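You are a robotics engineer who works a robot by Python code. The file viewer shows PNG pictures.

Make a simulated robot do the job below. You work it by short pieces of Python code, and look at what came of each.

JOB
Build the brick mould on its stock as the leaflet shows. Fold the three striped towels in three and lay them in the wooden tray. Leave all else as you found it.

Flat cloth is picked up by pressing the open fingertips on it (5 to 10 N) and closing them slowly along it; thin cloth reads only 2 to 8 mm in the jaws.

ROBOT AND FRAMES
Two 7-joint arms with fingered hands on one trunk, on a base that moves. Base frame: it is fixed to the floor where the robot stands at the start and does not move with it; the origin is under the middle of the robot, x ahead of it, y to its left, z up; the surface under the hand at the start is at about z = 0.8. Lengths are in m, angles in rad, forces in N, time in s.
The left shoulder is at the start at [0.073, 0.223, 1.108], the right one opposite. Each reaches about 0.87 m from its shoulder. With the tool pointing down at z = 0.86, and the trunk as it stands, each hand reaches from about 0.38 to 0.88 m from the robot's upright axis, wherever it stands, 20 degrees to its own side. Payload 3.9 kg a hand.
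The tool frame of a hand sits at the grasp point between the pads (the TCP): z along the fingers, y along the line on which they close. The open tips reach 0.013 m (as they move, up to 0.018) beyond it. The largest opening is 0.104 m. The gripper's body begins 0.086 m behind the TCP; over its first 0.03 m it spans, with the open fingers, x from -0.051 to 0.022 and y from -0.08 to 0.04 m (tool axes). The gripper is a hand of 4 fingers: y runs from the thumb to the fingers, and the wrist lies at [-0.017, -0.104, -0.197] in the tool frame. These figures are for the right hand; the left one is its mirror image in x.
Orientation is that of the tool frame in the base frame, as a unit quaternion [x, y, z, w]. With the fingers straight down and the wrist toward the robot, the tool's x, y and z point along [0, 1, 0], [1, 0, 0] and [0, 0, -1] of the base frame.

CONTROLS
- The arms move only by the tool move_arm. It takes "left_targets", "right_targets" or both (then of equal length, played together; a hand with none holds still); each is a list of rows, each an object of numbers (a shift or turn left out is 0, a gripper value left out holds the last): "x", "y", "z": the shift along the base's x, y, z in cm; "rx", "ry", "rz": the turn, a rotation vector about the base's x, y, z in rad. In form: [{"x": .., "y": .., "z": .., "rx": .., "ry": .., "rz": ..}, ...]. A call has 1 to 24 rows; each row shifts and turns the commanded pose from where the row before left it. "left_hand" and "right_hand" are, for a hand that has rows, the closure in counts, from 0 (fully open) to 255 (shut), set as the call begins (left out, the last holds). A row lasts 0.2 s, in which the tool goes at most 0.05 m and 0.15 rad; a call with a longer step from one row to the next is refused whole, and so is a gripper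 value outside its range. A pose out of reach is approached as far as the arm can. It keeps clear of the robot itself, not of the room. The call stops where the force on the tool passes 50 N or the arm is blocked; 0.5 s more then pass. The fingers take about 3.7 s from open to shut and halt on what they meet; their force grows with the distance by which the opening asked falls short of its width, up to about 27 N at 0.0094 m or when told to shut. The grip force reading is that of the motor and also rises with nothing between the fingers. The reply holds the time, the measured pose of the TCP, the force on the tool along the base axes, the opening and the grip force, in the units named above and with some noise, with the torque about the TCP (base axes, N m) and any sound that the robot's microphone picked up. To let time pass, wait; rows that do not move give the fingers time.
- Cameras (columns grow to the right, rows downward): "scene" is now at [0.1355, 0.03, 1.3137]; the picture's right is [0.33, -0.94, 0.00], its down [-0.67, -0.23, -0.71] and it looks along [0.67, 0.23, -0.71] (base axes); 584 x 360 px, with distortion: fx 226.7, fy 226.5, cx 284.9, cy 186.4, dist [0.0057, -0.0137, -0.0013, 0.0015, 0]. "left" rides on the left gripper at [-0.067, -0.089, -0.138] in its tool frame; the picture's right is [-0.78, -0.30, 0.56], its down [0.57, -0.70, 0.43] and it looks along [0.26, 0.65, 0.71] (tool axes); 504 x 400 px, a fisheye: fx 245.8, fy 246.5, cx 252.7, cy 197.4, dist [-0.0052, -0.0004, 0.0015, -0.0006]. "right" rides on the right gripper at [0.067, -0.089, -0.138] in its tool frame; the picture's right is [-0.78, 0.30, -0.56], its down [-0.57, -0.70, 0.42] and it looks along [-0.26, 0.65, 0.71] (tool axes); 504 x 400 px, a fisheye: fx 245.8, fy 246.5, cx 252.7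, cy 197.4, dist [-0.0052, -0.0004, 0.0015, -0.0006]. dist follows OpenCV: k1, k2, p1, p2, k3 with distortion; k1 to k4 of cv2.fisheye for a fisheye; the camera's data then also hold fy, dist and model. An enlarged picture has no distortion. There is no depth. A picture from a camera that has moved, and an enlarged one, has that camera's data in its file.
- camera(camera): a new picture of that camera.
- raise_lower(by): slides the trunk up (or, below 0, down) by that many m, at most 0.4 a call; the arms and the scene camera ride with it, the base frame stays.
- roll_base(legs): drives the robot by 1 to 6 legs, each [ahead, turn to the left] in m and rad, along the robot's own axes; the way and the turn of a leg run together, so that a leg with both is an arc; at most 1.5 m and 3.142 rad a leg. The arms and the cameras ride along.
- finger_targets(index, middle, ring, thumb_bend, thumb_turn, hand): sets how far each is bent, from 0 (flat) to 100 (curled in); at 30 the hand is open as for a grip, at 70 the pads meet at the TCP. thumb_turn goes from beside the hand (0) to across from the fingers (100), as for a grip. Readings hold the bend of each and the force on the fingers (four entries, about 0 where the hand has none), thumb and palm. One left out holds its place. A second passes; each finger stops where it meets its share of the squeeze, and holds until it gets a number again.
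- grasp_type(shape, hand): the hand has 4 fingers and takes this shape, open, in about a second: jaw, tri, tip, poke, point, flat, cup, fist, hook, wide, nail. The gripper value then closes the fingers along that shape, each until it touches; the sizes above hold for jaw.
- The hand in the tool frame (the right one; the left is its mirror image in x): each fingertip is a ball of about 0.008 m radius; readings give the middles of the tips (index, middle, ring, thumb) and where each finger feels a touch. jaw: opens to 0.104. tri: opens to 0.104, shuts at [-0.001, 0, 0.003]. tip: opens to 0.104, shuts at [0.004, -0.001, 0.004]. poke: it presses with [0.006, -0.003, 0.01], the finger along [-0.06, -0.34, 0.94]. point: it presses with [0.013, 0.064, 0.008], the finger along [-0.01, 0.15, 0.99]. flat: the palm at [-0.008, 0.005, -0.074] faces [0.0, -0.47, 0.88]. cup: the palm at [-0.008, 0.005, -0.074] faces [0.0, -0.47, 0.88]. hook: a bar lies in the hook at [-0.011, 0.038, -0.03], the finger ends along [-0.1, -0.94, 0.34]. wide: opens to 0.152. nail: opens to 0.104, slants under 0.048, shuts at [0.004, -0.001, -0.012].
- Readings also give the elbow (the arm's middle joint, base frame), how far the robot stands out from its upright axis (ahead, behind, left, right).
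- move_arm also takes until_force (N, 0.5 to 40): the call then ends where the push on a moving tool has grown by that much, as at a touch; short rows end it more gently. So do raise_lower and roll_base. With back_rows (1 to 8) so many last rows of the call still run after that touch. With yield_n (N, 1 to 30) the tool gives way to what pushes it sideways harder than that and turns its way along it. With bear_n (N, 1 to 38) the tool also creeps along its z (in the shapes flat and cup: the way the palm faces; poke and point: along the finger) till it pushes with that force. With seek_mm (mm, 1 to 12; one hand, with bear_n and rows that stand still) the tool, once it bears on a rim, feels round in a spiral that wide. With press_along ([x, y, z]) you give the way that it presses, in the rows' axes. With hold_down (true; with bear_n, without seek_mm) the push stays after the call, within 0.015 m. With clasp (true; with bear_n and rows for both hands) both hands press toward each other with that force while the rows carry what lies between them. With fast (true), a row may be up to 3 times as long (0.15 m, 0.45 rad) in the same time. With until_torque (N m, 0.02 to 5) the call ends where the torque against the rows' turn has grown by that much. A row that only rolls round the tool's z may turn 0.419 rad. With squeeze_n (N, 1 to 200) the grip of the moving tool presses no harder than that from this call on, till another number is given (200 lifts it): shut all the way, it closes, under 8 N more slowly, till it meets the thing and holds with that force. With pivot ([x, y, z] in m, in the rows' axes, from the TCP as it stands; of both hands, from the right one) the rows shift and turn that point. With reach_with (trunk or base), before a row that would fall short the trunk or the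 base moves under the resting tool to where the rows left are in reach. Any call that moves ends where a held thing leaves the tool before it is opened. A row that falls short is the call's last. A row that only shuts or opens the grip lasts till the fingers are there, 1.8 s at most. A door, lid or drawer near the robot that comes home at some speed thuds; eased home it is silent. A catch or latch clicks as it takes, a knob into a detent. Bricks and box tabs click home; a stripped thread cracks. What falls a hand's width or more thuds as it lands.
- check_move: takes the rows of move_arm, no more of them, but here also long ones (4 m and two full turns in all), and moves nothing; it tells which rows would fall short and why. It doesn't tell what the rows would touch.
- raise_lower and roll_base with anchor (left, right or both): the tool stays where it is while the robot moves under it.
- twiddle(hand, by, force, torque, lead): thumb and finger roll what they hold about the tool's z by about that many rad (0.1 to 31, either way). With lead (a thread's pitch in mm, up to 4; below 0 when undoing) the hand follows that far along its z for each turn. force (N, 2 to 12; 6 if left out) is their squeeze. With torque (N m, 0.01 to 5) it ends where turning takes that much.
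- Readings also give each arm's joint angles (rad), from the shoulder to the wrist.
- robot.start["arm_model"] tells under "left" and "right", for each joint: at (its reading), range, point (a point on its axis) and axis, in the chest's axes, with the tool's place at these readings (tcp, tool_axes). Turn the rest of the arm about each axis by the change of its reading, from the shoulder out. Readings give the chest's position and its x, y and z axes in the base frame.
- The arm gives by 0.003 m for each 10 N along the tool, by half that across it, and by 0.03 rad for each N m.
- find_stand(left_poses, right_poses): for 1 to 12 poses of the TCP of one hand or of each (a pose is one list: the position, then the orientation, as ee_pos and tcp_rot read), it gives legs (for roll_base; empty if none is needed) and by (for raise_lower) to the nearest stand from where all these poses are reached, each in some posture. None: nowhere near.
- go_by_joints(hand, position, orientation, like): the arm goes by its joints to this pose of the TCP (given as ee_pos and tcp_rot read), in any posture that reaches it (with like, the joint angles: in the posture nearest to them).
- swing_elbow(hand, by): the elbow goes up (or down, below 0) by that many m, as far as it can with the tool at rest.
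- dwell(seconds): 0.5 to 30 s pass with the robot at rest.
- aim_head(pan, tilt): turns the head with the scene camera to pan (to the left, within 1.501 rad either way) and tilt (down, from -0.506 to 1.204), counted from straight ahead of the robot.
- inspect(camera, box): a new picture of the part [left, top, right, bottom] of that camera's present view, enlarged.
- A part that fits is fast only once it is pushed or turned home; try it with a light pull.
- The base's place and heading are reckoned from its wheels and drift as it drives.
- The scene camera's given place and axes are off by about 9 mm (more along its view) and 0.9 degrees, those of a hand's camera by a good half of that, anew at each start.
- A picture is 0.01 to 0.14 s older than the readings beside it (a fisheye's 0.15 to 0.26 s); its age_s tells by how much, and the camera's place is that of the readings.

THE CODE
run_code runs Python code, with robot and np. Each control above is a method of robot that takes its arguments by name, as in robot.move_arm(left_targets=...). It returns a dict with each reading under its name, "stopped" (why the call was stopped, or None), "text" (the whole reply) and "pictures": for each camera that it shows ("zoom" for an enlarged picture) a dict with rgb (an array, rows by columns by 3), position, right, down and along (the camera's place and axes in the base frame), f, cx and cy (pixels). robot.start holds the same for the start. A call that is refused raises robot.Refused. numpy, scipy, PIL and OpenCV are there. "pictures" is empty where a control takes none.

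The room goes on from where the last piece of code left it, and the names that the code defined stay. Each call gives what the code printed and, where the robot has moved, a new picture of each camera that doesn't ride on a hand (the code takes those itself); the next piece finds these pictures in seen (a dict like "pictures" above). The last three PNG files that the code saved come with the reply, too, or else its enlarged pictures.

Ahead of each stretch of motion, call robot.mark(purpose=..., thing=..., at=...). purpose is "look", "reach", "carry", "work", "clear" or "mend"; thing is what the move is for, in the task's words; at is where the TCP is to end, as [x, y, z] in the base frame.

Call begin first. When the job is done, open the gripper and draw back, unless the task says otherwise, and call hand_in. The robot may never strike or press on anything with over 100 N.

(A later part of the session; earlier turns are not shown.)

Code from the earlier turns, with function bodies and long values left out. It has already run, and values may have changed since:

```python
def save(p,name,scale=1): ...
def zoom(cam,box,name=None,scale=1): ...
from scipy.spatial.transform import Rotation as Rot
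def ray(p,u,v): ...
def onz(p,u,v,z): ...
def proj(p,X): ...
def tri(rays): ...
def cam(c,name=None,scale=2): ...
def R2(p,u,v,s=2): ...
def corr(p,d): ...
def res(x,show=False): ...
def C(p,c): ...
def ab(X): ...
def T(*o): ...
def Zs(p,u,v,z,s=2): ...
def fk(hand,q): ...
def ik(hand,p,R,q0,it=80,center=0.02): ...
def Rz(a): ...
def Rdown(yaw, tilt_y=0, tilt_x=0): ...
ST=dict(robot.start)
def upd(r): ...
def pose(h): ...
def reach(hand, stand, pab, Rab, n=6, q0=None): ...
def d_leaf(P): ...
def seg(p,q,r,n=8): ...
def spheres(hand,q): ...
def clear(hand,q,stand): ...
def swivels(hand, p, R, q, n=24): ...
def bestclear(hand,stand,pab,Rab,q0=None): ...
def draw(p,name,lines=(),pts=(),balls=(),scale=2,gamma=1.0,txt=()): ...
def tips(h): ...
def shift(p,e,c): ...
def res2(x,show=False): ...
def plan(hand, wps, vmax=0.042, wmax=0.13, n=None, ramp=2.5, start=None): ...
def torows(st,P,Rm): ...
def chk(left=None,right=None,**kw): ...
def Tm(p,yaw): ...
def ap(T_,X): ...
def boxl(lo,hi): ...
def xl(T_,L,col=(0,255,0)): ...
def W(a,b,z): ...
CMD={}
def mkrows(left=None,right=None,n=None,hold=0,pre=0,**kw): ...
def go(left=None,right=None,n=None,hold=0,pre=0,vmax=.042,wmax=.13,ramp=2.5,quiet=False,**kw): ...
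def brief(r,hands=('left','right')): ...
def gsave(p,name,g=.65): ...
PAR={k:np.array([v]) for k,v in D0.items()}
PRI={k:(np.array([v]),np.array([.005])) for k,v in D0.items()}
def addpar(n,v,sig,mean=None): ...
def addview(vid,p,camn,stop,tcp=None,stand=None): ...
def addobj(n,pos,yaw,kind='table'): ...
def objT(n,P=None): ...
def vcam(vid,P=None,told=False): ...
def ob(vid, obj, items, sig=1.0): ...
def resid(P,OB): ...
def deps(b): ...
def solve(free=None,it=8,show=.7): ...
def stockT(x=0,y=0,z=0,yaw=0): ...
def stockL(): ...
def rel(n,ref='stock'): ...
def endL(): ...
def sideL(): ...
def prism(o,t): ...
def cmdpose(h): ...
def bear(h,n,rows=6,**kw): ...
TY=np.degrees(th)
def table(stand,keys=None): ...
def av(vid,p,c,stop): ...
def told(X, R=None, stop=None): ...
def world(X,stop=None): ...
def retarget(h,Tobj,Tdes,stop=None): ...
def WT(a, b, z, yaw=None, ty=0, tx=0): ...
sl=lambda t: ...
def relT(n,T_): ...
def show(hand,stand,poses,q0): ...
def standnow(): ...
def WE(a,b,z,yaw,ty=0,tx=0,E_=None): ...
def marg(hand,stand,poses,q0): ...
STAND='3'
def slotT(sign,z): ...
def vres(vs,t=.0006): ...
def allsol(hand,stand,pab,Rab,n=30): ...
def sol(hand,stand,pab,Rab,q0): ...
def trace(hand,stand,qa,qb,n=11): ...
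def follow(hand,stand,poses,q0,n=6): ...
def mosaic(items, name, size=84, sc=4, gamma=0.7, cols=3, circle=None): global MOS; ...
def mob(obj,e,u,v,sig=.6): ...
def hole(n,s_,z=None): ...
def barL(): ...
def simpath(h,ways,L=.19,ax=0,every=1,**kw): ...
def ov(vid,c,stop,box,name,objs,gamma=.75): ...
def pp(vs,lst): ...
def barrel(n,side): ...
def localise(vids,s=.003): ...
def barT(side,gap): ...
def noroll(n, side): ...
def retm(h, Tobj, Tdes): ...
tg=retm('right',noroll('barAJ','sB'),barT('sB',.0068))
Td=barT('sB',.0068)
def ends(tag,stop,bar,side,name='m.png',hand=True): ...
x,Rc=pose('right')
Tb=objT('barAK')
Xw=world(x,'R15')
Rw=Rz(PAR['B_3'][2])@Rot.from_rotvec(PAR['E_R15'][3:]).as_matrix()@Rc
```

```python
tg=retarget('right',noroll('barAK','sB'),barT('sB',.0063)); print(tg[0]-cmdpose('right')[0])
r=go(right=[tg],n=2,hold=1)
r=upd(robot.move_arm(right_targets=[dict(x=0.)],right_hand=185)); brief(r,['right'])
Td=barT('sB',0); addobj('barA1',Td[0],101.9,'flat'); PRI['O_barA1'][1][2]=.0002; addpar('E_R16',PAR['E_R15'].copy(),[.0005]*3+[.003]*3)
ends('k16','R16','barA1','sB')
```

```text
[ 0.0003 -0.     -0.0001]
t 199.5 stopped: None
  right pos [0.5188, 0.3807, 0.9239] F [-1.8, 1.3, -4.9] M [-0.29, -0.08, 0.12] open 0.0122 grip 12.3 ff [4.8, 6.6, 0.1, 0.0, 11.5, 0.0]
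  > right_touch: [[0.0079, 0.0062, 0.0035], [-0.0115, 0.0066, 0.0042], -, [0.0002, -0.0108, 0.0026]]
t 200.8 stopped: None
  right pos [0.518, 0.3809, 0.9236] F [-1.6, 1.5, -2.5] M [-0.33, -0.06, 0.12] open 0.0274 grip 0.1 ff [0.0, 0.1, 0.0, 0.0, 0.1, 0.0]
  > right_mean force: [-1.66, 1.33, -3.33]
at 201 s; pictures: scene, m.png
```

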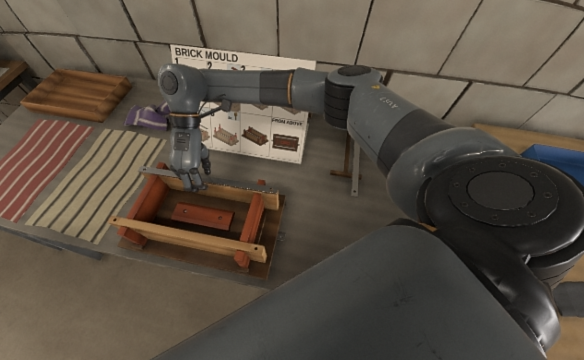

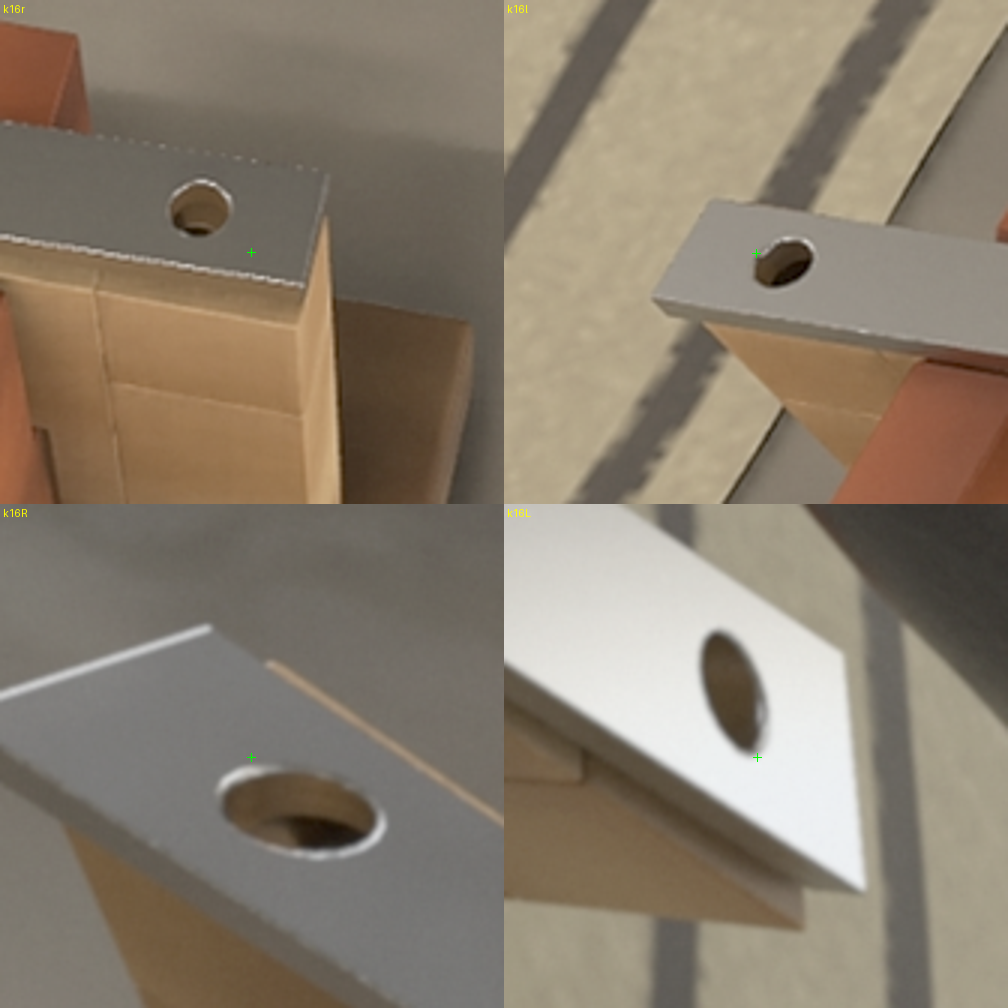

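```python
for o,e,u,v in [('barA1','-gS,0,bZ',201,208),('barA1','-bL,bW,bZ',303,286),('barA1','-bL,-bW,bZ',330,174),('sB','-gL,gT,gH',299,325),('sB','-gL,-gT,gH',328,215),
 ('barA1','gS,0,bZ',784,262),('barA1','bL,bW,bZ',652,298),('barA1','bL,-bW,bZ',711,199),('sB','gL,gT,0|gL,gT,gH',735,354),
 ('barA1','-gS,0,bZ',301,811),('barA1','-bL,bW,bZ',209,625),('sB','-gL,gT,gH',271,660),
 ('barA1','gS,0,bZ',734,692),('barA1','bL,-bW,bZ',866,893),('barA1','bL,bW,bZ',845,654),('sB','gL,-gT,gH',804,930)]: mob(o,e,u,v)
solve(free=['O_barA1','E_R16'],show=.5); barrel('barA1','sB'); print(ST['right_fingertips'])
```

```text
n 13 rms mm 0.24 []
1 hole offset mm (along,across,gap) [-0.   2.7  0.3]
-1 hole offset mm (along,across,gap) [ 0.  -3.4  0.1]
(array([ 0. , -0.3, 75.7]), array([ 1.02, -0.03,  0.04]))
[[0.0086, 0.0217, 0.0038], [-0.0112, 0.0223, 0.0041], [-0.03, -0.0063, -0.0557], [-0.0003, -0.0231, 0.0029]]
at 201 s; pictures: none, as the robot has not moved
```

```python
EB=PAR['E_R16'][:3].copy(); print(EB)
def onside(side,along,z,E_,yaw=180.4,across=0.):
    X=ap(objT(side),[along,across,0]); a_,b_,_=ab(X); return WE(a_,b_,z,yaw,E_=E_)
pL_=onside('sB',.103,.9148,EB); pm=onside('sB',.06,.921,EB)
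robot.mark(purpose='work',thing='square the first metal strip on the back side board',at=[float(v) for v in pL_[0]])
r=go(right=[pm,pL_],right_hand=172,vmax=.035)
r=upd(robot.move_arm(right_targets=[dict(x=0.)],right_hand=255,squeeze_n=9)); brief(r,['right']); print(ST['right_fingertips'])
ends('k17','R16','barA1','sB',hand=False)
```

```text
[ 0.0023 -0.0039 -0.0005]
t 202.2 stopped: None
  right pos [0.4973, 0.4831, 0.9157] F [-1.6, 1.1, -2.2] M [-0.27, -0.07, 0.08] open 0.0329 grip 0.0 ff [0.0, 0.1, 0.0, 0.0, 0.0, 0.0]
t 203.9 stopped: None
  right pos [0.4969, 0.4826, 0.9156] F [-3.4, 1.4, -2.1] M [-0.3, -0.04, 0.11] open 0.0118 grip 9.3 ff [4.8, 4.6, 0.1, 0.0, 7.5, 0.1]
  > right_mean force: [-2.6, 1.23, -2.06]
  > right_touch: [[0.0078, 0.0086, 0.0041], [-0.0118, 0.0072, 0.0041], -, [-0.0006, -0.0098, 0.0028]]
[[0.0078, 0.0147, 0.0035], [-0.0113, 0.0142, 0.0037], [-0.03, -0.0064, -0.0603], [0.0004, -0.0167, 0.0038]]
at 204 s; pictures: scene, m.png
```

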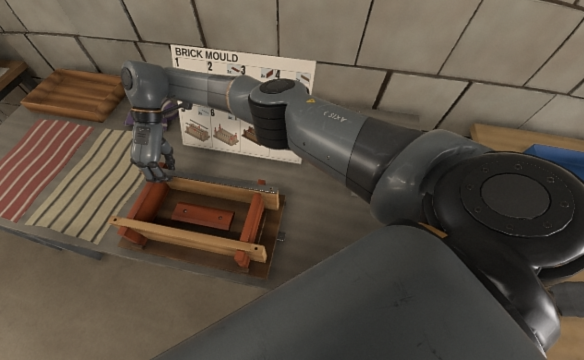

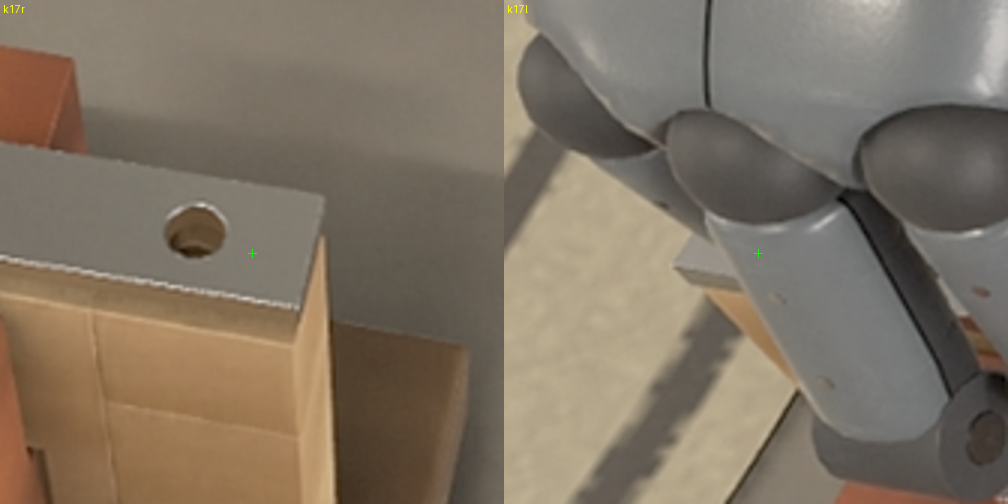

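```python
pR_=onside('sB',-.106,.9148,EB)
robot.mark(purpose='work',thing='square the first metal strip on the back side board',at=[float(v) for v in pR_[0]])
r=upd(robot.move_arm(right_targets=[dict(x=0.)],right_hand=172))
r=go(right=[pR_],vmax=.035)
r=upd(robot.move_arm(right_targets=[dict(x=0.)],right_hand=255,squeeze_n=9)); brief(r,['right']); print(ST['right_fingertips'])
r=upd(robot.move_arm(right_targets=[dict(x=0.)],right_hand=172)); brief(r,['right'])
Td=barT('sB',0); addobj('barA2',Td[0],101.9,'flat'); PRI['O_barA2'][1][2]=.0002; addpar('E_R18',PAR['E_R16'].copy(),[.001]*3+[.004]*3)
ends('k18','R18','barA2','sB')
```

```text
t 207.4 stopped: None
  right pos [0.5442, 0.2787, 0.9157] F [-1.4, 1.4, -2.5] M [-0.31, -0.04, 0.11] open 0.034 grip 0.0 ff [0.0, 0.1, 0.0, 0.0, 0.0, 0.0]
t 209.5 stopped: None
  right pos [0.5436, 0.2792, 0.9154] F [-2.6, 0.7, -2.6] M [-0.31, -0.04, 0.12] open 0.0152 grip 9.2 ff [4.0, 3.8, 0.0, 0.0, 6.6, 0.0]
  > right_mean force: [-2.15, 1.13, -2.43]
  > right_touch: [[0.0087, 0.0065, 0.0039], [-0.0109, 0.0071, 0.0033], -, [-0.0003, -0.0118, 0.0033]]
[[0.0084, 0.013, 0.0044], [-0.011, 0.0131, 0.0033], [-0.0299, -0.0071, -0.0604], [-0.0003, -0.0163, 0.0023]]
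t 210.9 stopped: None
  right pos [0.544, 0.2794, 0.9154] F [-1.6, 1.3, -2.7] M [-0.29, -0.04, 0.1] open 0.0333 grip 0.0 ff [0.1, 0.0, 0.0, 0.0, 0.1, 0.0]
  > right_mean force: [-2.04, 1.09, -2.51]
at 211 s; pictures: scene, m.png
```

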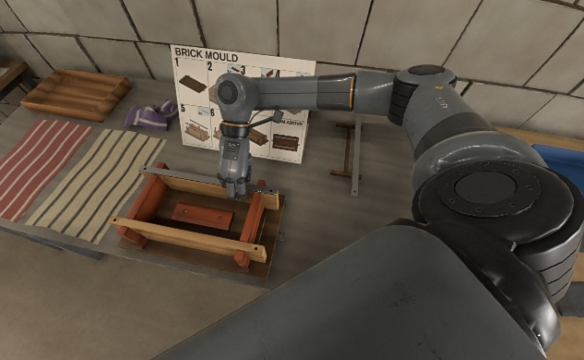

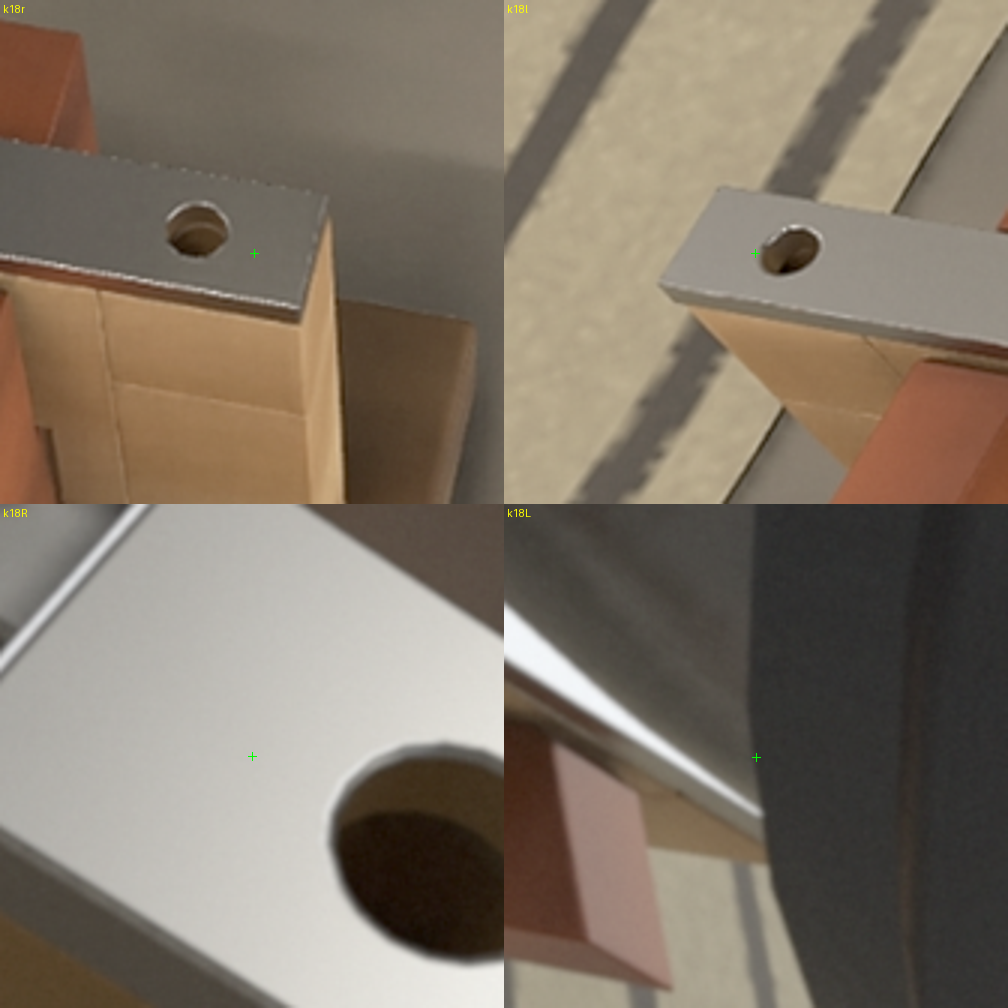

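```python
for o,e,u,v in [('barA2','-gS,0,bZ',198,228),('barA2','-bL,bW,bZ',302,306),('barA2','-bL,-bW,bZ',330,195),
 ('barA2','gS,0,bZ',792,250),('barA2','bL,bW,bZ',660,286),('barA2','bL,-bW,bZ',719,187)]: mob(o,e,u,v)
solve(free=['O_barA2'],show=.5); barrel('barA2','sB')
print(ab(ap(objT('barB'),[0,0,.0186])), np.degrees(PAR['O_barB'][5])-TY, ab(ap(objT('barA'),[0,0,.0186])))
E=PAR['E_R11'][:3].copy()
wp=[(.592,.15,.945,179),(.61,.04,.975,150),(.70,-.09,.96,108),(.83,-.138,.89,92),(.866,-.141,.85,90.2)]
ways=[WE(*w) for w in wp]
simpath('right',ways,L=.03,every=2)
```

```text
n 6 rms mm 0.4 [('k18l', 'barA2', 'bL,-bW,bZ', np.float64(0.6))]
1 hole offset mm (along,across,gap) [-0.2  0.7  0.2]
-1 hole offset mm (along,across,gap) [-0.2 -0.6  0.1]
(array([-0.2,  0. , 75.7]), array([ 0.22, -0.03,  0.04]))
[ 0.8656 -0.1404  0.8187] 0.19527329492354184 [ 0.8656 -0.0847  0.8185]
rows 18
[0.591 0.157 0.928] leaf 0.214 m 0.62 [0.159 0.323 0.14 ] e 0.000 [ 1.05  1.   -1.27  1.61 -1.1   1.39  1.39]
[0.599 0.122 0.959] leaf 0.220 m 0.72 [0.166 0.322 0.171] e 0.000 [ 1.09  1.23 -1.32  1.8  -1.    1.27  1.48]
[0.606 0.062 0.972] leaf 0.212 m 0.50 [0.167 0.319 0.184] e 0.000 [ 0.96  1.53 -1.26  2.01 -0.94  1.13  1.55]
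[0.623 0.012 0.972] leaf 0.191 m 0.39 [0.179 0.314 0.185] e 0.000 [ 0.76  1.8  -1.18  2.12 -0.82  0.98  1.52]
[ 0.649 -0.037  0.968] leaf 0.171 m 0.33 [0.186 0.308 0.181] e 0.000 [ 0.59  2.05 -1.18  2.18 -0.6   0.82  1.37]
[ 0.685 -0.078  0.961] leaf 0.160 m 0.34 [0.151 0.296 0.174] e 0.000 [ 0.57  2.17 -1.31  2.17 -0.39  0.72  1.25]
[ 0.745 -0.108  0.942] leaf 0.149 m 0.44 [0.114 0.252 0.154] e 0.000 [ 0.52  2.12 -1.34  2.01 -0.26  0.69  1.2 ]
[ 0.81  -0.131  0.904] leaf 0.163 m 0.62 [0.111 0.198 0.116] e 0.000 [ 0.4   1.95 -1.25  1.74 -0.2   0.71  1.2 ]
[ 0.86  -0.14   0.858] leaf 0.177 m 0.83 [0.126 0.156 0.07 ] e 0.000 [ 0.35  1.73 -1.18  1.46 -0.26  0.75  1.25]
[ 0.868 -0.14   0.848] leaf 0.179 m 0.88 [0.13  0.149 0.06 ] e 0.000 [ 0.34  1.68 -1.16  1.4  -0.28  0.76  1.27]
at 211 s; pictures: none, as the robot has not moved
```

```python
wp=[(.592,.15,.945,179),(.61,.04,.975,150),(.70,-.09,.96,108),(.83,-.138,.89,92),(.8656,-.1404,.838,90.2)]
ways=[WE(*w) for w in wp]
robot.mark(purpose='reach',thing='second metal strip',at=[float(v) for v in WE(.8656,-.1404,.8197,90.2)[0]])
r=go(right=ways,right_hand=175)
addpar('E_R19',PAR['E_R11'].copy(),[.001]*3+[.004]*3)
pr=cam('right'); av('r19',pr,'right','R19'); draw(vcam('r19'),'r.png',lines=xl(objT('barB'),barL()),gamma=.75)
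T_=objT('barB'); mosaic([('k19a','right','R19',ap(T_,[-.178,0,.0186])),('k19b','right','R19',ap(T_,[.178,0,.0186])),('k19c','right','R19',ap(T_,[-.02,0,.0186]))],'m.png',size=200,sc=2,cols=3)
```

```text
t 214.9 stopped: None
  right pos [0.8803, 0.0473, 0.8357] F [0.0, 1.5, 0.4] M [-0.25, -0.01, 0.05] open 0.0329 grip 0.1 ff [0.1, 0.0, 0.0, 0.0, 0.0, 0.1]
at 215 s; pictures: scene, r.png, m.png
```

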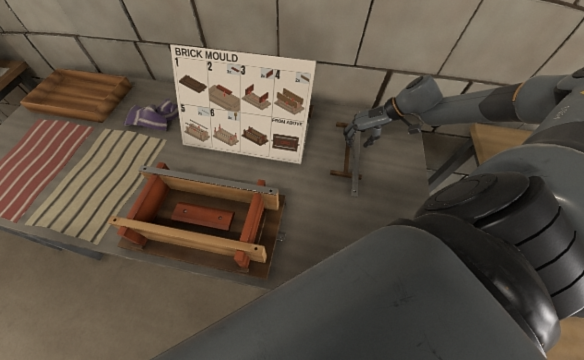

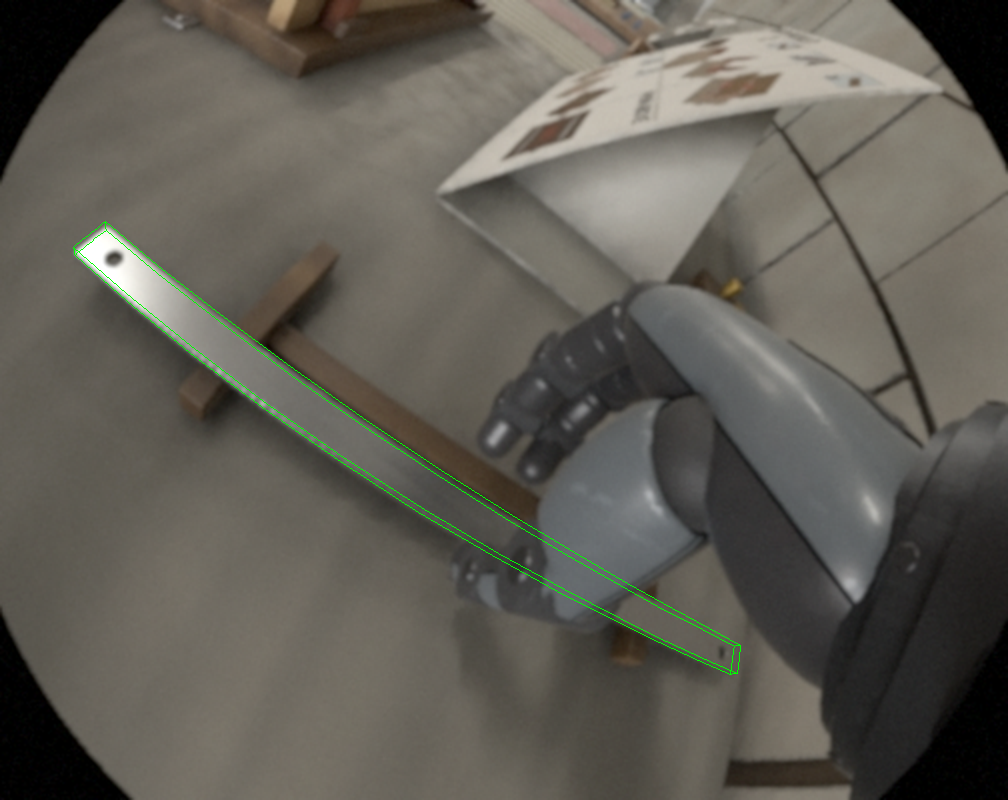

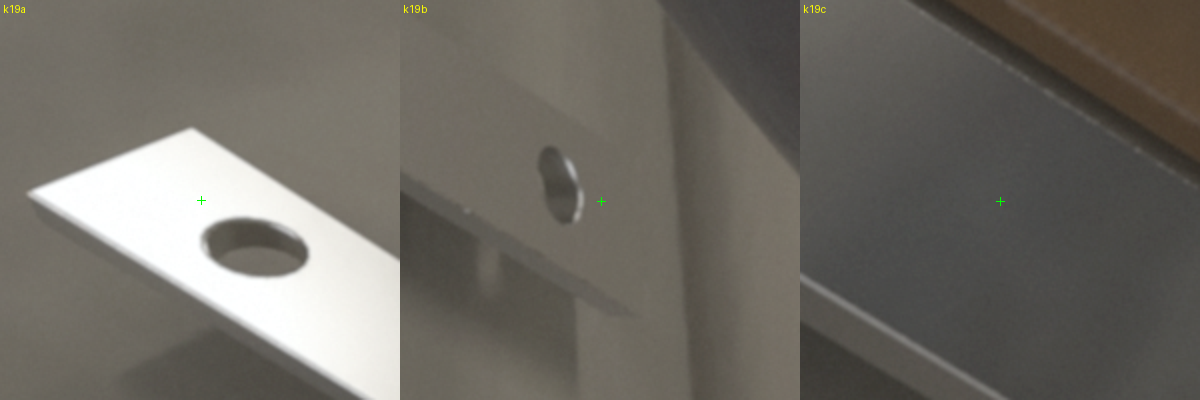

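```python
for o,e,u,v in [('barB','-gS,0,bZ',255,247),('barB','-bL,bW,bZ',192,127),('barB','-bL,-bW,bZ',27,193),('barB','gS,0,bZ',561,185),('barB','bL,-bW,bZ',641,317),('barB','-bL,-bW,bZ|bL,-bW,bZ',900,334),('barB','-bL,bW,bZ|bL,bW,bZ',1060,98)]: mob(o,e,u,v)
solve(free=['E_R19'],show=.5); print(PAR['E_R19'].round(4))
E=PAR['E_R19'][:3].copy()
r=go(right=[WE(.8656,-.1404,.8197,90.2)],n=3,hold=1)
print(ST['right_finger forces'])
r=upd(robot.move_arm(right_targets=[dict(x=0.)],right_hand=255,squeeze_n=12)); brief(r,['right']); print(ST['right_fingertips'])
```

```text
n 7 rms mm 0.21 []
[-0.002  -0.0018  0.0047 -0.002   0.0068 -0.0006]
t 215.8 stopped: None
  right pos [0.881, 0.0474, 0.8156] F [-0.1, 1.6, 0.8] M [-0.24, -0.02, 0.04] open 0.0329 grip 0.0 ff [0.4, 0.0, 0.0, 0.0, 0.1, 0.0]
[0.4, 0.0, 0.0, 0.0, 0.1, 0.0]
t 217.5 stopped: None
  right pos [0.8807, 0.0476, 0.8151] F [-0.3, 2.0, 0.3] M [-0.23, -0.01, 0.06] open 0.0126 grip 11.6 ff [6.8, 5.3, 0.1, 0.1, 11.6, 0.1]
  > right_mean force: [-0.22, 1.87, 0.7]
  > right_touch: [[0.0075, 0.0081, 0.0023], [-0.0113, 0.0081, 0.0028], -, [-0.0009, -0.0104, 0.0026]]
[[0.0089, 0.013, 0.0034], [-0.0112, 0.0127, 0.0028], [-0.0302, -0.0068, -0.0592], [-0.0005, -0.0163, 0.0029]]
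at 218 s; pictures: scene
```

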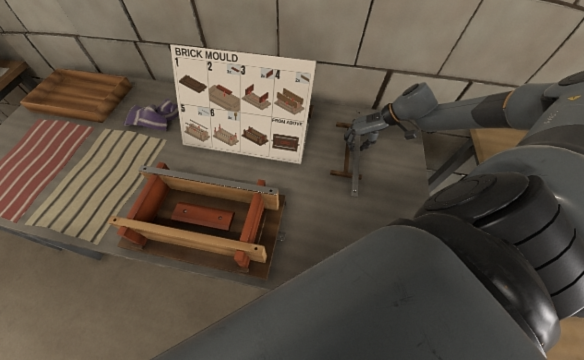

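```python
wp=[(.863,-.1404,.85,90.2),(.82,-.135,.915,90),(.71,-.11,.965,96),(.62,-.03,.975,124),(.55,.1,.975,161),(.46,.22,.962,178),(.4425,.2615,.935,181.5)]
ways=[WE(*w,E_=E*(1-i/6)+EB*(i/6)) for i,w in enumerate(wp)]
simpath('right',ways,vmax=.042,wmax=.12,ramp=3)
```

```text
rows 23
[ 0.868 -0.139  0.826] leaf 0.173 m 0.94 [0.133 0.148 0.038] e 0.000 [ 0.36  1.63 -1.21  1.36 -0.26  0.74  1.23]
[ 0.864 -0.139  0.85 ] leaf 0.173 m 0.87 [0.128 0.152 0.062] e 0.000 [ 0.34  1.7  -1.17  1.42 -0.27  0.75  1.26]
[ 0.847 -0.137  0.884] leaf 0.171 m 0.74 [0.12  0.169 0.096] e 0.000 [ 0.29  1.83 -1.11  1.57 -0.23  0.72  1.28]
[ 0.82  -0.133  0.913] leaf 0.167 m 0.59 [0.115 0.196 0.125] e 0.000 [ 0.23  1.98 -1.09  1.75 -0.14  0.67  1.24]
[ 0.786 -0.125  0.934] leaf 0.157 m 0.46 [0.111 0.226 0.147] e 0.000 [ 0.25  2.11 -1.12  1.92 -0.06  0.64  1.17]
[ 0.75  -0.117  0.951] leaf 0.144 m 0.35 [0.121 0.259 0.163] e 0.000 [ 0.34  2.22 -1.21  2.08 -0.04  0.6   1.14]
[ 0.712 -0.108  0.962] leaf 0.126 m 0.27 [0.14  0.294 0.174] e 0.000 [ 0.46  2.3  -1.33  2.22 -0.1   0.58  1.15]
[ 0.684 -0.096  0.966] leaf 0.089 m 0.25 [0.157 0.311 0.179] e 0.000 [ 0.54  2.3  -1.37  2.26 -0.23  0.61  1.19]
[ 0.662 -0.077  0.969] leaf 0.052 m 0.22 [0.171 0.326 0.182] e 0.000 [ 0.6   2.27 -1.36  2.29 -0.36  0.64  1.26]
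[ 0.642 -0.054  0.972] leaf 0.044 m 0.21 [0.187 0.333 0.184] e 0.000 [ 0.61  2.2  -1.3   2.3  -0.47  0.67  1.34]
[ 0.624 -0.032  0.973] leaf 0.070 m 0.21 [0.205 0.339 0.185] e 0.000 [ 0.6   2.12 -1.21  2.3  -0.58  0.71  1.43]
[ 0.609 -0.011  0.973] leaf 0.095 m 0.23 [0.21  0.343 0.186] e 0.000 [ 0.57  2.01 -1.09  2.28 -0.7   0.77  1.52]
[0.596 0.011 0.973] leaf 0.120 m 0.27 [0.208 0.346 0.186] e 0.000 [ 0.55  1.87 -0.99  2.24 -0.83  0.86  1.62]
[0.585 0.033 0.974] leaf 0.145 m 0.33 [0.201 0.349 0.186] e 0.000 [ 0.59  1.71 -0.94  2.19 -0.95  0.97  1.7 ]
[0.574 0.057 0.974] leaf 0.171 m 0.38 [0.199 0.354 0.186] e 0.000 [ 0.69  1.55 -0.97  2.13 -1.04  1.07  1.75]
[0.562 0.083 0.974] leaf 0.200 m 0.44 [0.206 0.347 0.186] e 0.000 [ 0.8   1.41 -1.04  2.07 -1.08  1.15  1.76]
[0.545 0.111 0.974] leaf 0.232 m 0.50 [0.22  0.332 0.186] e 0.000 [ 0.93  1.27 -1.13  2.01 -1.11  1.19  1.76]
[0.52  0.143 0.972] leaf 0.267 m 0.56 [0.236 0.322 0.185] e 0.000 [ 1.05  1.13 -1.23  1.95 -1.12  1.19  1.78]
[0.494 0.175 0.969] leaf 0.301 m 0.64 [0.236 0.319 0.182] e 0.000 [ 1.15  0.99 -1.31  1.88 -1.11  1.17  1.79]
[0.47  0.207 0.965] leaf 0.333 m 0.74 [0.224 0.324 0.177] e 0.000 [ 1.24  0.84 -1.38  1.77 -1.09  1.17  1.77]
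[0.452 0.239 0.955] leaf 0.349 m 0.83 [0.215 0.336 0.168] e 0.000 [ 1.29  0.69 -1.42  1.64 -1.07  1.18  1.72]
[0.444 0.258 0.942] leaf 0.346 m 0.84 [0.214 0.346 0.154] e 0.000 [ 1.31  0.61 -1.46  1.55 -1.05  1.17  1.68]
[0.441 0.266 0.936] leaf 0.345 m 0.84 [0.215 0.351 0.148] e 0.000 [ 1.31  0.57 -1.47  1.51 -1.04  1.17  1.65]
at 218 s; pictures: none, as the robot has not moved
```

```python
robot.mark(purpose='carry',thing='second metal strip onto the front side board',at=[float(x) for x in WE(.4425,.2615,.924,181.5,E_=EB)[0]])
r=go(right=ways,vmax=.041,wmax=.116,ramp=3)
addpar('E_R20',PAR['E_R16'].copy(),[.002]*3+[.005]*3)
x,Rc=pose('right'); Xw=world(x,'R20'); addobj('barBH',[Xw[0],Xw[1],Xw[2]-.0011-.0186],101.9,'free')
pr=cam('right'); av('r20',pr,'right','R20'); draw(vcam('r20'),'r.png',lines=xl(objT('barBH'),barL())+xl(objT('sF'),sideL(),(0,255,255)),gamma=.75)
def ends(tag,stop,bar,name='m.png',hand=True,size=250,dz=-.008,sstop='S4'):
    T_=objT(bar); Z=PAR['bZ'][0]
    it=[(tag+'r','scene',sstop,ap(T_,[-.181,0,Z+dz])),(tag+'l','scene',sstop,ap(T_,[.181,0,Z+dz]))]
    if hand: it+=[(tag+'R','right',stop,ap(T_,[-.181,0,Z+dz])),(tag+'L','right',stop,ap(T_,[.181,0,Z+dz]))]
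    mosaic(it,name,size=size,sc=2,cols=2)
ends('k20','R20','barBH',dz=-.012)
```

```text
t 222.8 stopped: None
  right pos [0.3759, 0.3506, 0.9351] F [-1.5, 1.5, -4.9] M [-0.32, -0.05, 0.11] open 0.0118 grip 12.3 ff [6.7, 4.7, 0.1, 0.0, 11.5, 0.0]
  > right_touch: [[0.0087, 0.0079, 0.004], [-0.0107, 0.0074, 0.0029], -, [0.0, -0.0111, 0.0028]]
at 223 s; pictures: scene, r.png, m.png
```

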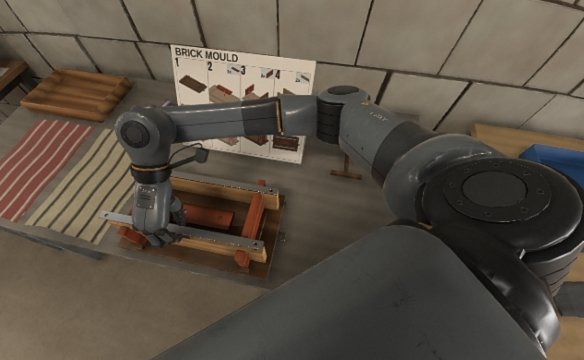

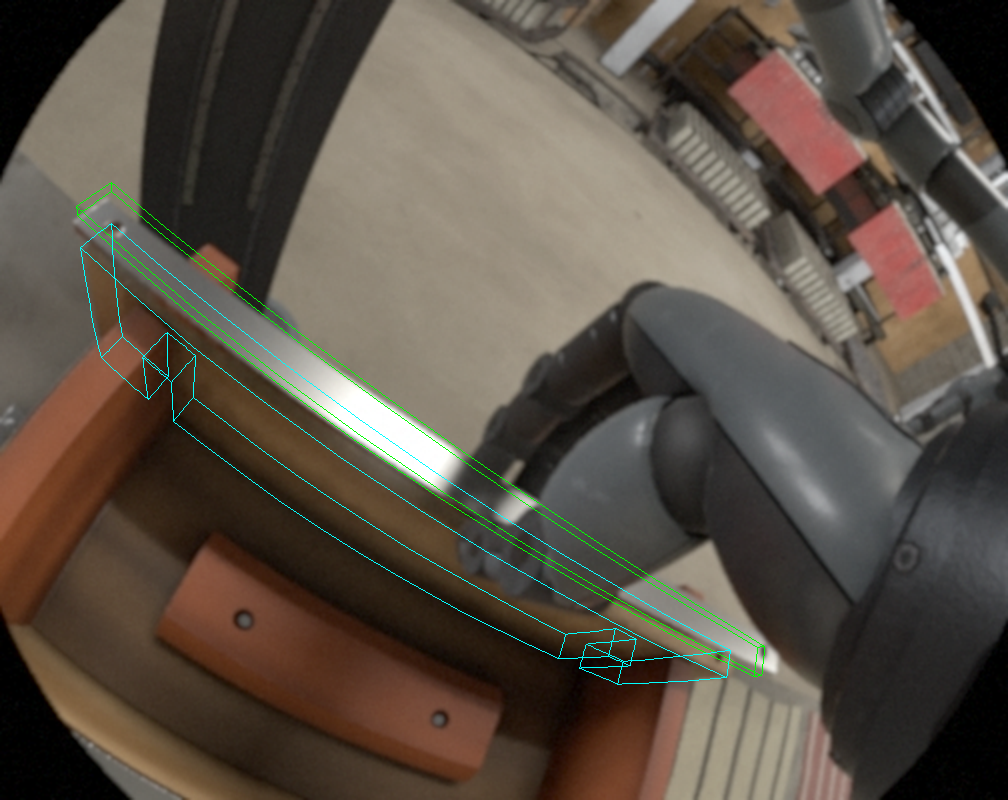

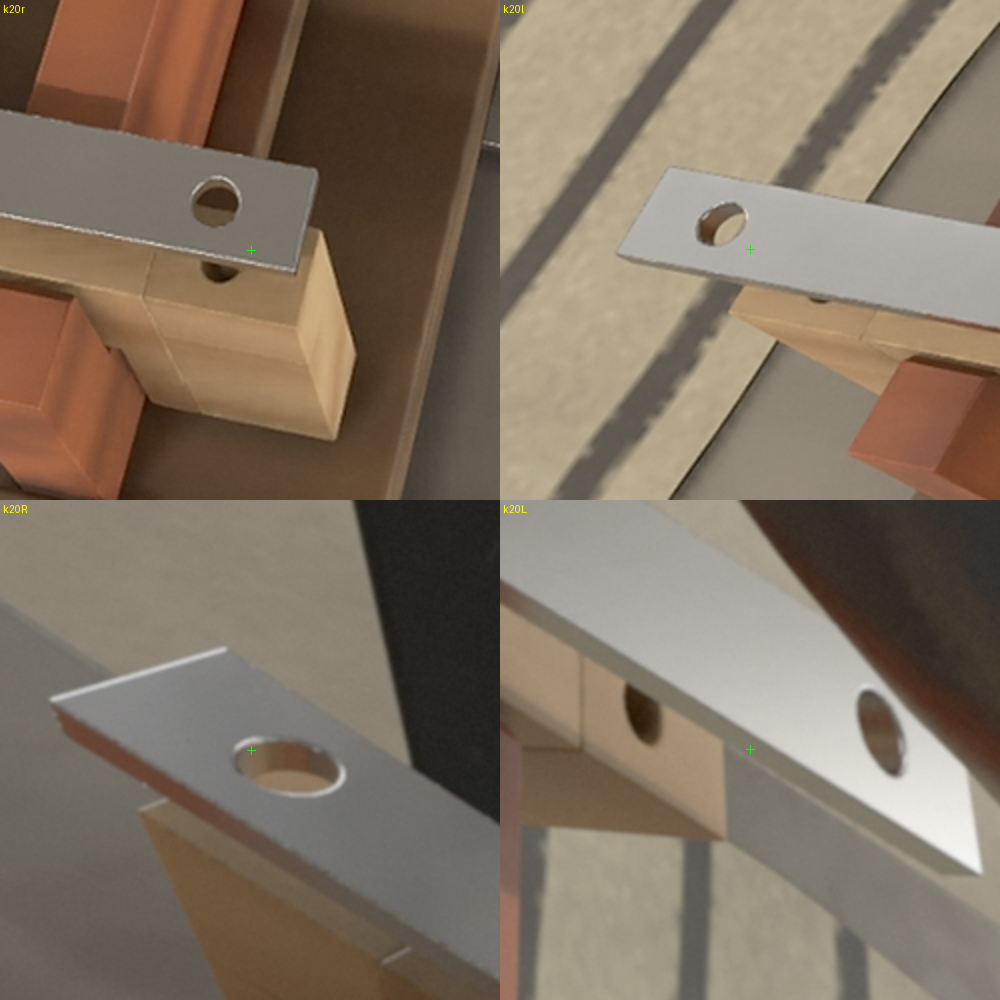

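```python
for o,e,u,v in [('barBH','-gS,0,bZ',216,201),('barBH','-bL,bW,bZ',297,270),('barBH','-bL,-bW,bZ',319,168),('sF','-gL,gT,gH',296,327),('sF','-gL,-gT,gH',321,230),('sF','-gL,gT,0',335,440),
 ('barBH','gS,0,bZ',722,224),('barBH','bL,bW,bZ',616,252),('barBH','bL,-bW,bZ',669,165),('sF','gL,gT,gH',728,314),
 ('barBH','-gS,0,bZ',290,766),('barBH','-bL,bW,bZ',226,647),('barBH','-bL,-bW,bZ',50,699),('sF','-gL,-gT,gH',138,810),
 ('barBH','gS,0,bZ',882,730),('barBH','bL,-bW,bZ',983,875),('sF','gL,-gT,gH',726,840),('sF','gS,0,gH',643,709)]: mob(o,e,u,v)
mosaic([('k20a','right','R20',ap(objT('stock'),[0,.0498,.045])),('k20b','right','R20',ap(objT('stock'),[0,-.0498,.045])),('k20c','right','R20',ap(objT('barA2'),[-.1733,0,.0186]))],'m.png',size=200,sc=2)
solve(free=['O_barBH','E_R20'],show=.5); barrel('barBH','sF'); print(PAR['E_R20'].round(4))
def intool(n,stop,loc):
    x,Rc=pose('right'); Tb=objT(n); Xw=world(x,stop); Rw=Rz(PAR['B_'+STAND][2])@Rot.from_rotvec(PAR['E_'+stop][3:]).as_matrix()@Rc
    print('in tool',(Rw.T@(ap(Tb,loc)-Xw)).round(4),(Rw.T@Tb[1][:,0]).round(3)); return Xw,Rw
Xw,Rw=intool('barBH','R20',[0,0,PAR['bZ'][0]-.0024]); t,R=objT('sF')
for f in ST['right_fingertips']: print('tip rel. board top',((R.T@(Xw+Rw@np.array(f)-t)-[0,0,PAR['gH'][0]])*1000).round(1))
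```

```text
n 14 rms mm 0.61 [('k20r', 'barBH', '-bL,bW,bZ', np.float64(0.9)), ('k20r', 'barBH', '-bL,-bW,bZ', np.float64(0.6)), ('k20l', 'barBH', 'gS,0,bZ', np.float64(0.6)), ('k20l', 'barBH', 'bL,-bW,bZ', np.float64(0.8)), ('k20R', 'sF', '-gL,-gT,gH', np.float64(1.5))]
1 hole offset mm (along,across,gap) [-0.3 -0.7 25. ]
-1 hole offset mm (along,across,gap) [-0.1 -5.1 14. ]
(array([ 0.3, -3.5, 95.1]), array([ 0.72, -1.82, -2.54]))
[ 0.0038 -0.0065 -0.0015 -0.007  -0.0014  0.002 ]
in tool [-0.002  -0.0015  0.0016] [-0.999 -0.012 -0.036]
tip rel. board top [-10.9  11.3  18.4]
tip rel. board top [ 8.3 11.7 18.8]
tip rel. board top [27.7 -4.8 87.4]
tip rel. board top [ -1.5 -17.6  20.7]
at 223 s; pictures: m.png
```

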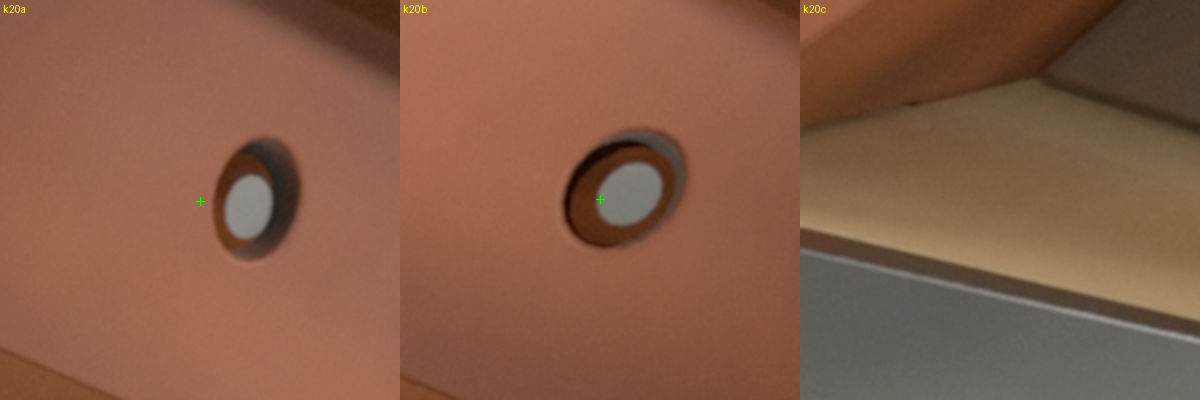

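```python
mob('stock','0,dS,dH',249,207); mob('stock','0,-dS,dH',630,194)
solve(free=['O_barBH','E_R20'],show=.6); barrel('barBH','sF'); print(PAR['E_R20'].round(4))
Xw,Rw=intool('barBH','R20',[0,0,PAR['bZ'][0]-.0024]); t,R=objT('sF')
tz=[((R.T@(Xw+Rw@np.array(f)-t)-[0,0,PAR['gH'][0]])*1000).round(1) for f in ST['right_fingertips']]; print(tz)
```

```text
n 16 rms mm 0.61 [('k20r', 'barBH', '-bL,bW,bZ', np.float64(1.2)), ('k20r', 'barBH', '-bL,-bW,bZ', np.float64(0.8)), ('k20l', 'barBH', 'bL,-bW,bZ', np.float64(0.7)), ('k20R', 'sF', '-gL,-gT,gH', np.float64(1.2))]
1 hole offset mm (along,across,gap) [-0.1 -0.7 24.9]
-1 hole offset mm (along,across,gap) [ 0.1 -4.8 14. ]
(array([ 0.5, -3.2, 95. ]), array([ 0.68, -1.8 , -2.  ]))
[ 0.0036 -0.005  -0.0011 -0.0147  0.0022  0.0052]
in tool [-0.0007 -0.0013  0.0021] [-0.999 -0.015 -0.042]
[array([-9.4, 11.2, 18.9]), array([ 9.8, 11.7, 19.2]), array([29.7, -5.1, 87.6]), array([  0.1, -17.7,  21. ])]
at 223 s; pictures: none, as the robot has not moved
```

```python
Tn=noroll('barBH','sF'); Tn=(Tn[0]-.0005*objT('sF')[1][:,0],Tn[1])
tg=retarget('right',Tn,barT('sF',.0105)); print(tg[0]-cmdpose('right')[0])
r=go(right=[tg],n=4,hold=1)
addobj('barBJ',barT('sF',.0105)[0],101.9,'free'); addpar('E_R21',PAR['E_R20'].copy(),[.0005]*3+[.003]*3)
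ends('k21','R21','barBJ')
```

```text
[-0.0026  0.0001 -0.0091]
t 223.9 stopped: None
  right pos [0.3733, 0.3501, 0.9261] F [-1.5, 1.5, -5.0] M [-0.31, -0.04, 0.12] open 0.0118 grip 12.1 ff [6.5, 4.9, 0.0, 0.1, 11.5, 0.0]
  > right_touch: [[0.0082, 0.0081, 0.0037], [-0.0106, 0.0062, 0.0032], -, [-0.0004, -0.0115, 0.0037]]
at 224 s; pictures: scene, m.png
```

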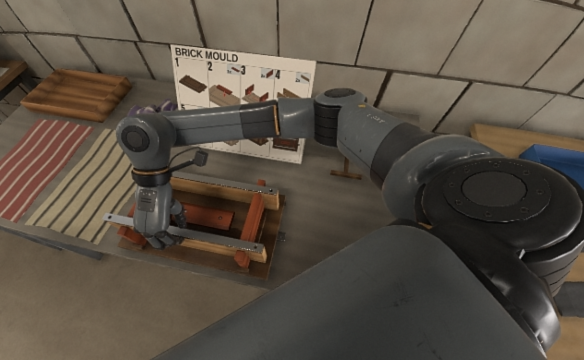

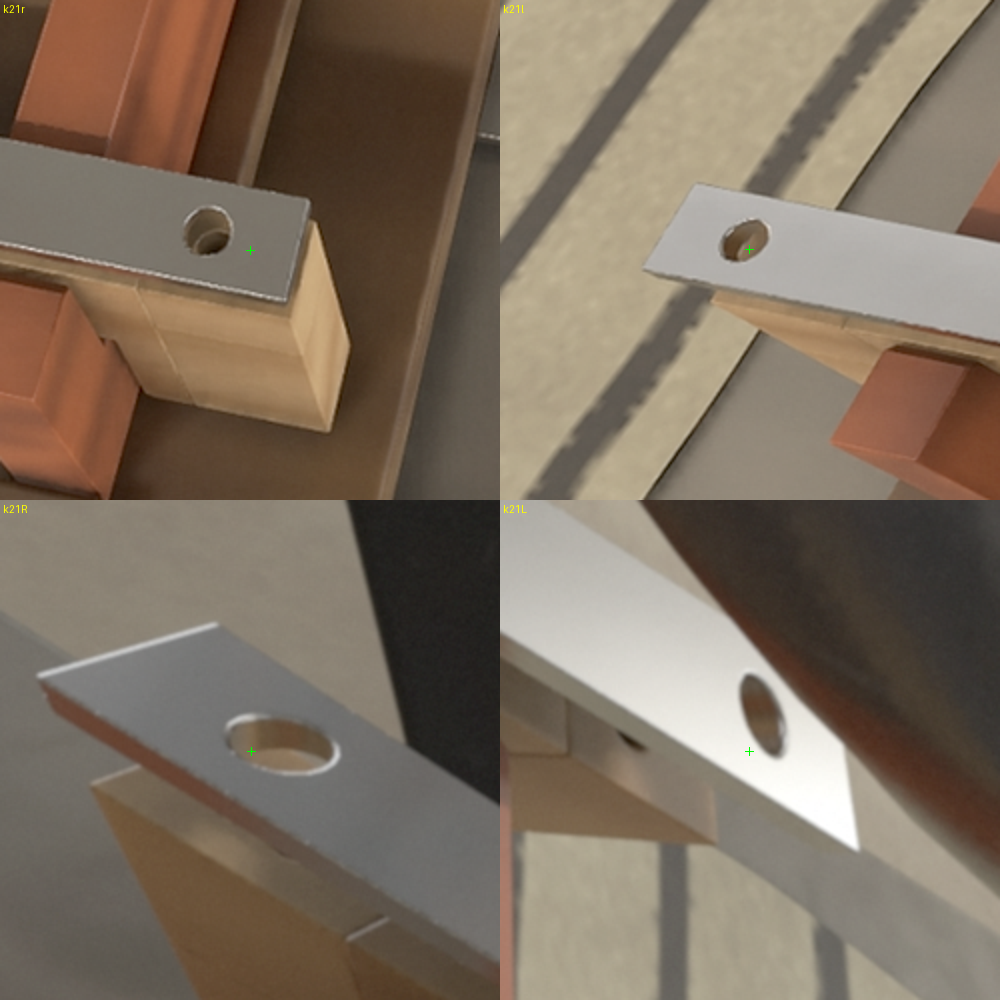

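```python
for o,e,u,v in [('barBJ','-gS,0,bZ',209,230),('barBJ','-bL,bW,bZ',288,300),('barBJ','-bL,-bW,bZ',309,197),('sF','-gL,gT,gH',289,319),('sF','-gL,-gT,gH',314,222),
 ('barBJ','gS,0,bZ',745,240),('barBJ','bL,bW,bZ',641,268),('barBJ','bL,-bW,bZ',693,182),('sF','gL,gT,gH',710,302),
 ('barBJ','-gS,0,bZ',283,743),('barBJ','-bL,bW,bZ',218,622),('barBJ','-bL,-bW,bZ',37,675),('sF','-gL,-gT,gH',90,786),
 ('barBJ','gS,0,bZ',764,715),('barBJ','bL,-bW,bZ',860,852),('sF','gL,-gT,gH',718,843)]: mob(o,e,u,v)
fr=localise(['k21r','k21l','k21R','k21L'],.004)
solve(free=['O_barBJ']+fr,show=.5); barrel('barBJ','sF')
```

```text
n 16 rms mm 0.4 [('k21r', 'barBJ', '-bL,bW,bZ', np.float64(0.6)), ('k21l', 'sF', 'gL,gT,gH', np.float64(1.3))]
1 hole offset mm (along,across,gap) [-0.5  0.  12.2]
-1 hole offset mm (along,across,gap) [-0.5  0.   9.8]
(array([-0.4, -0.4, 86.5]), array([-0.  , -0.4 , -1.57]))
at 224 s; pictures: none, as the robot has not moved
```

```python
x,Rc=cmdpose('right'); r=go(right=[(x+np.array([0,0,-.001])+.0004*told(objT('sF')[1][:,0]+np.r_[PAR['B_3'][:2],0]),Rc)],n=1,quiet=True)
r=upd(robot.move_arm(right_targets=[dict(x=0.)],right_hand=175)); brief(r,['right'])
addobj('barB1',barT('sF',0)[0],101.9,'flat'); PRI['O_barB1'][1][2]=.0002
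ends('k22','R21','barB1',dz=-.003)
```

```text
t 226.0 stopped: None
  right pos [0.3729, 0.3502, 0.9256] F [-1.6, 1.2, -2.7] M [-0.3, -0.05, 0.1] open 0.0318 grip 0.1 ff [0.0, 0.0, 0.1, 0.0, 0.1, 0.1]
  > right_mean force: [-1.74, 1.35, -3.34]
at 226 s; pictures: scene, m.png
```

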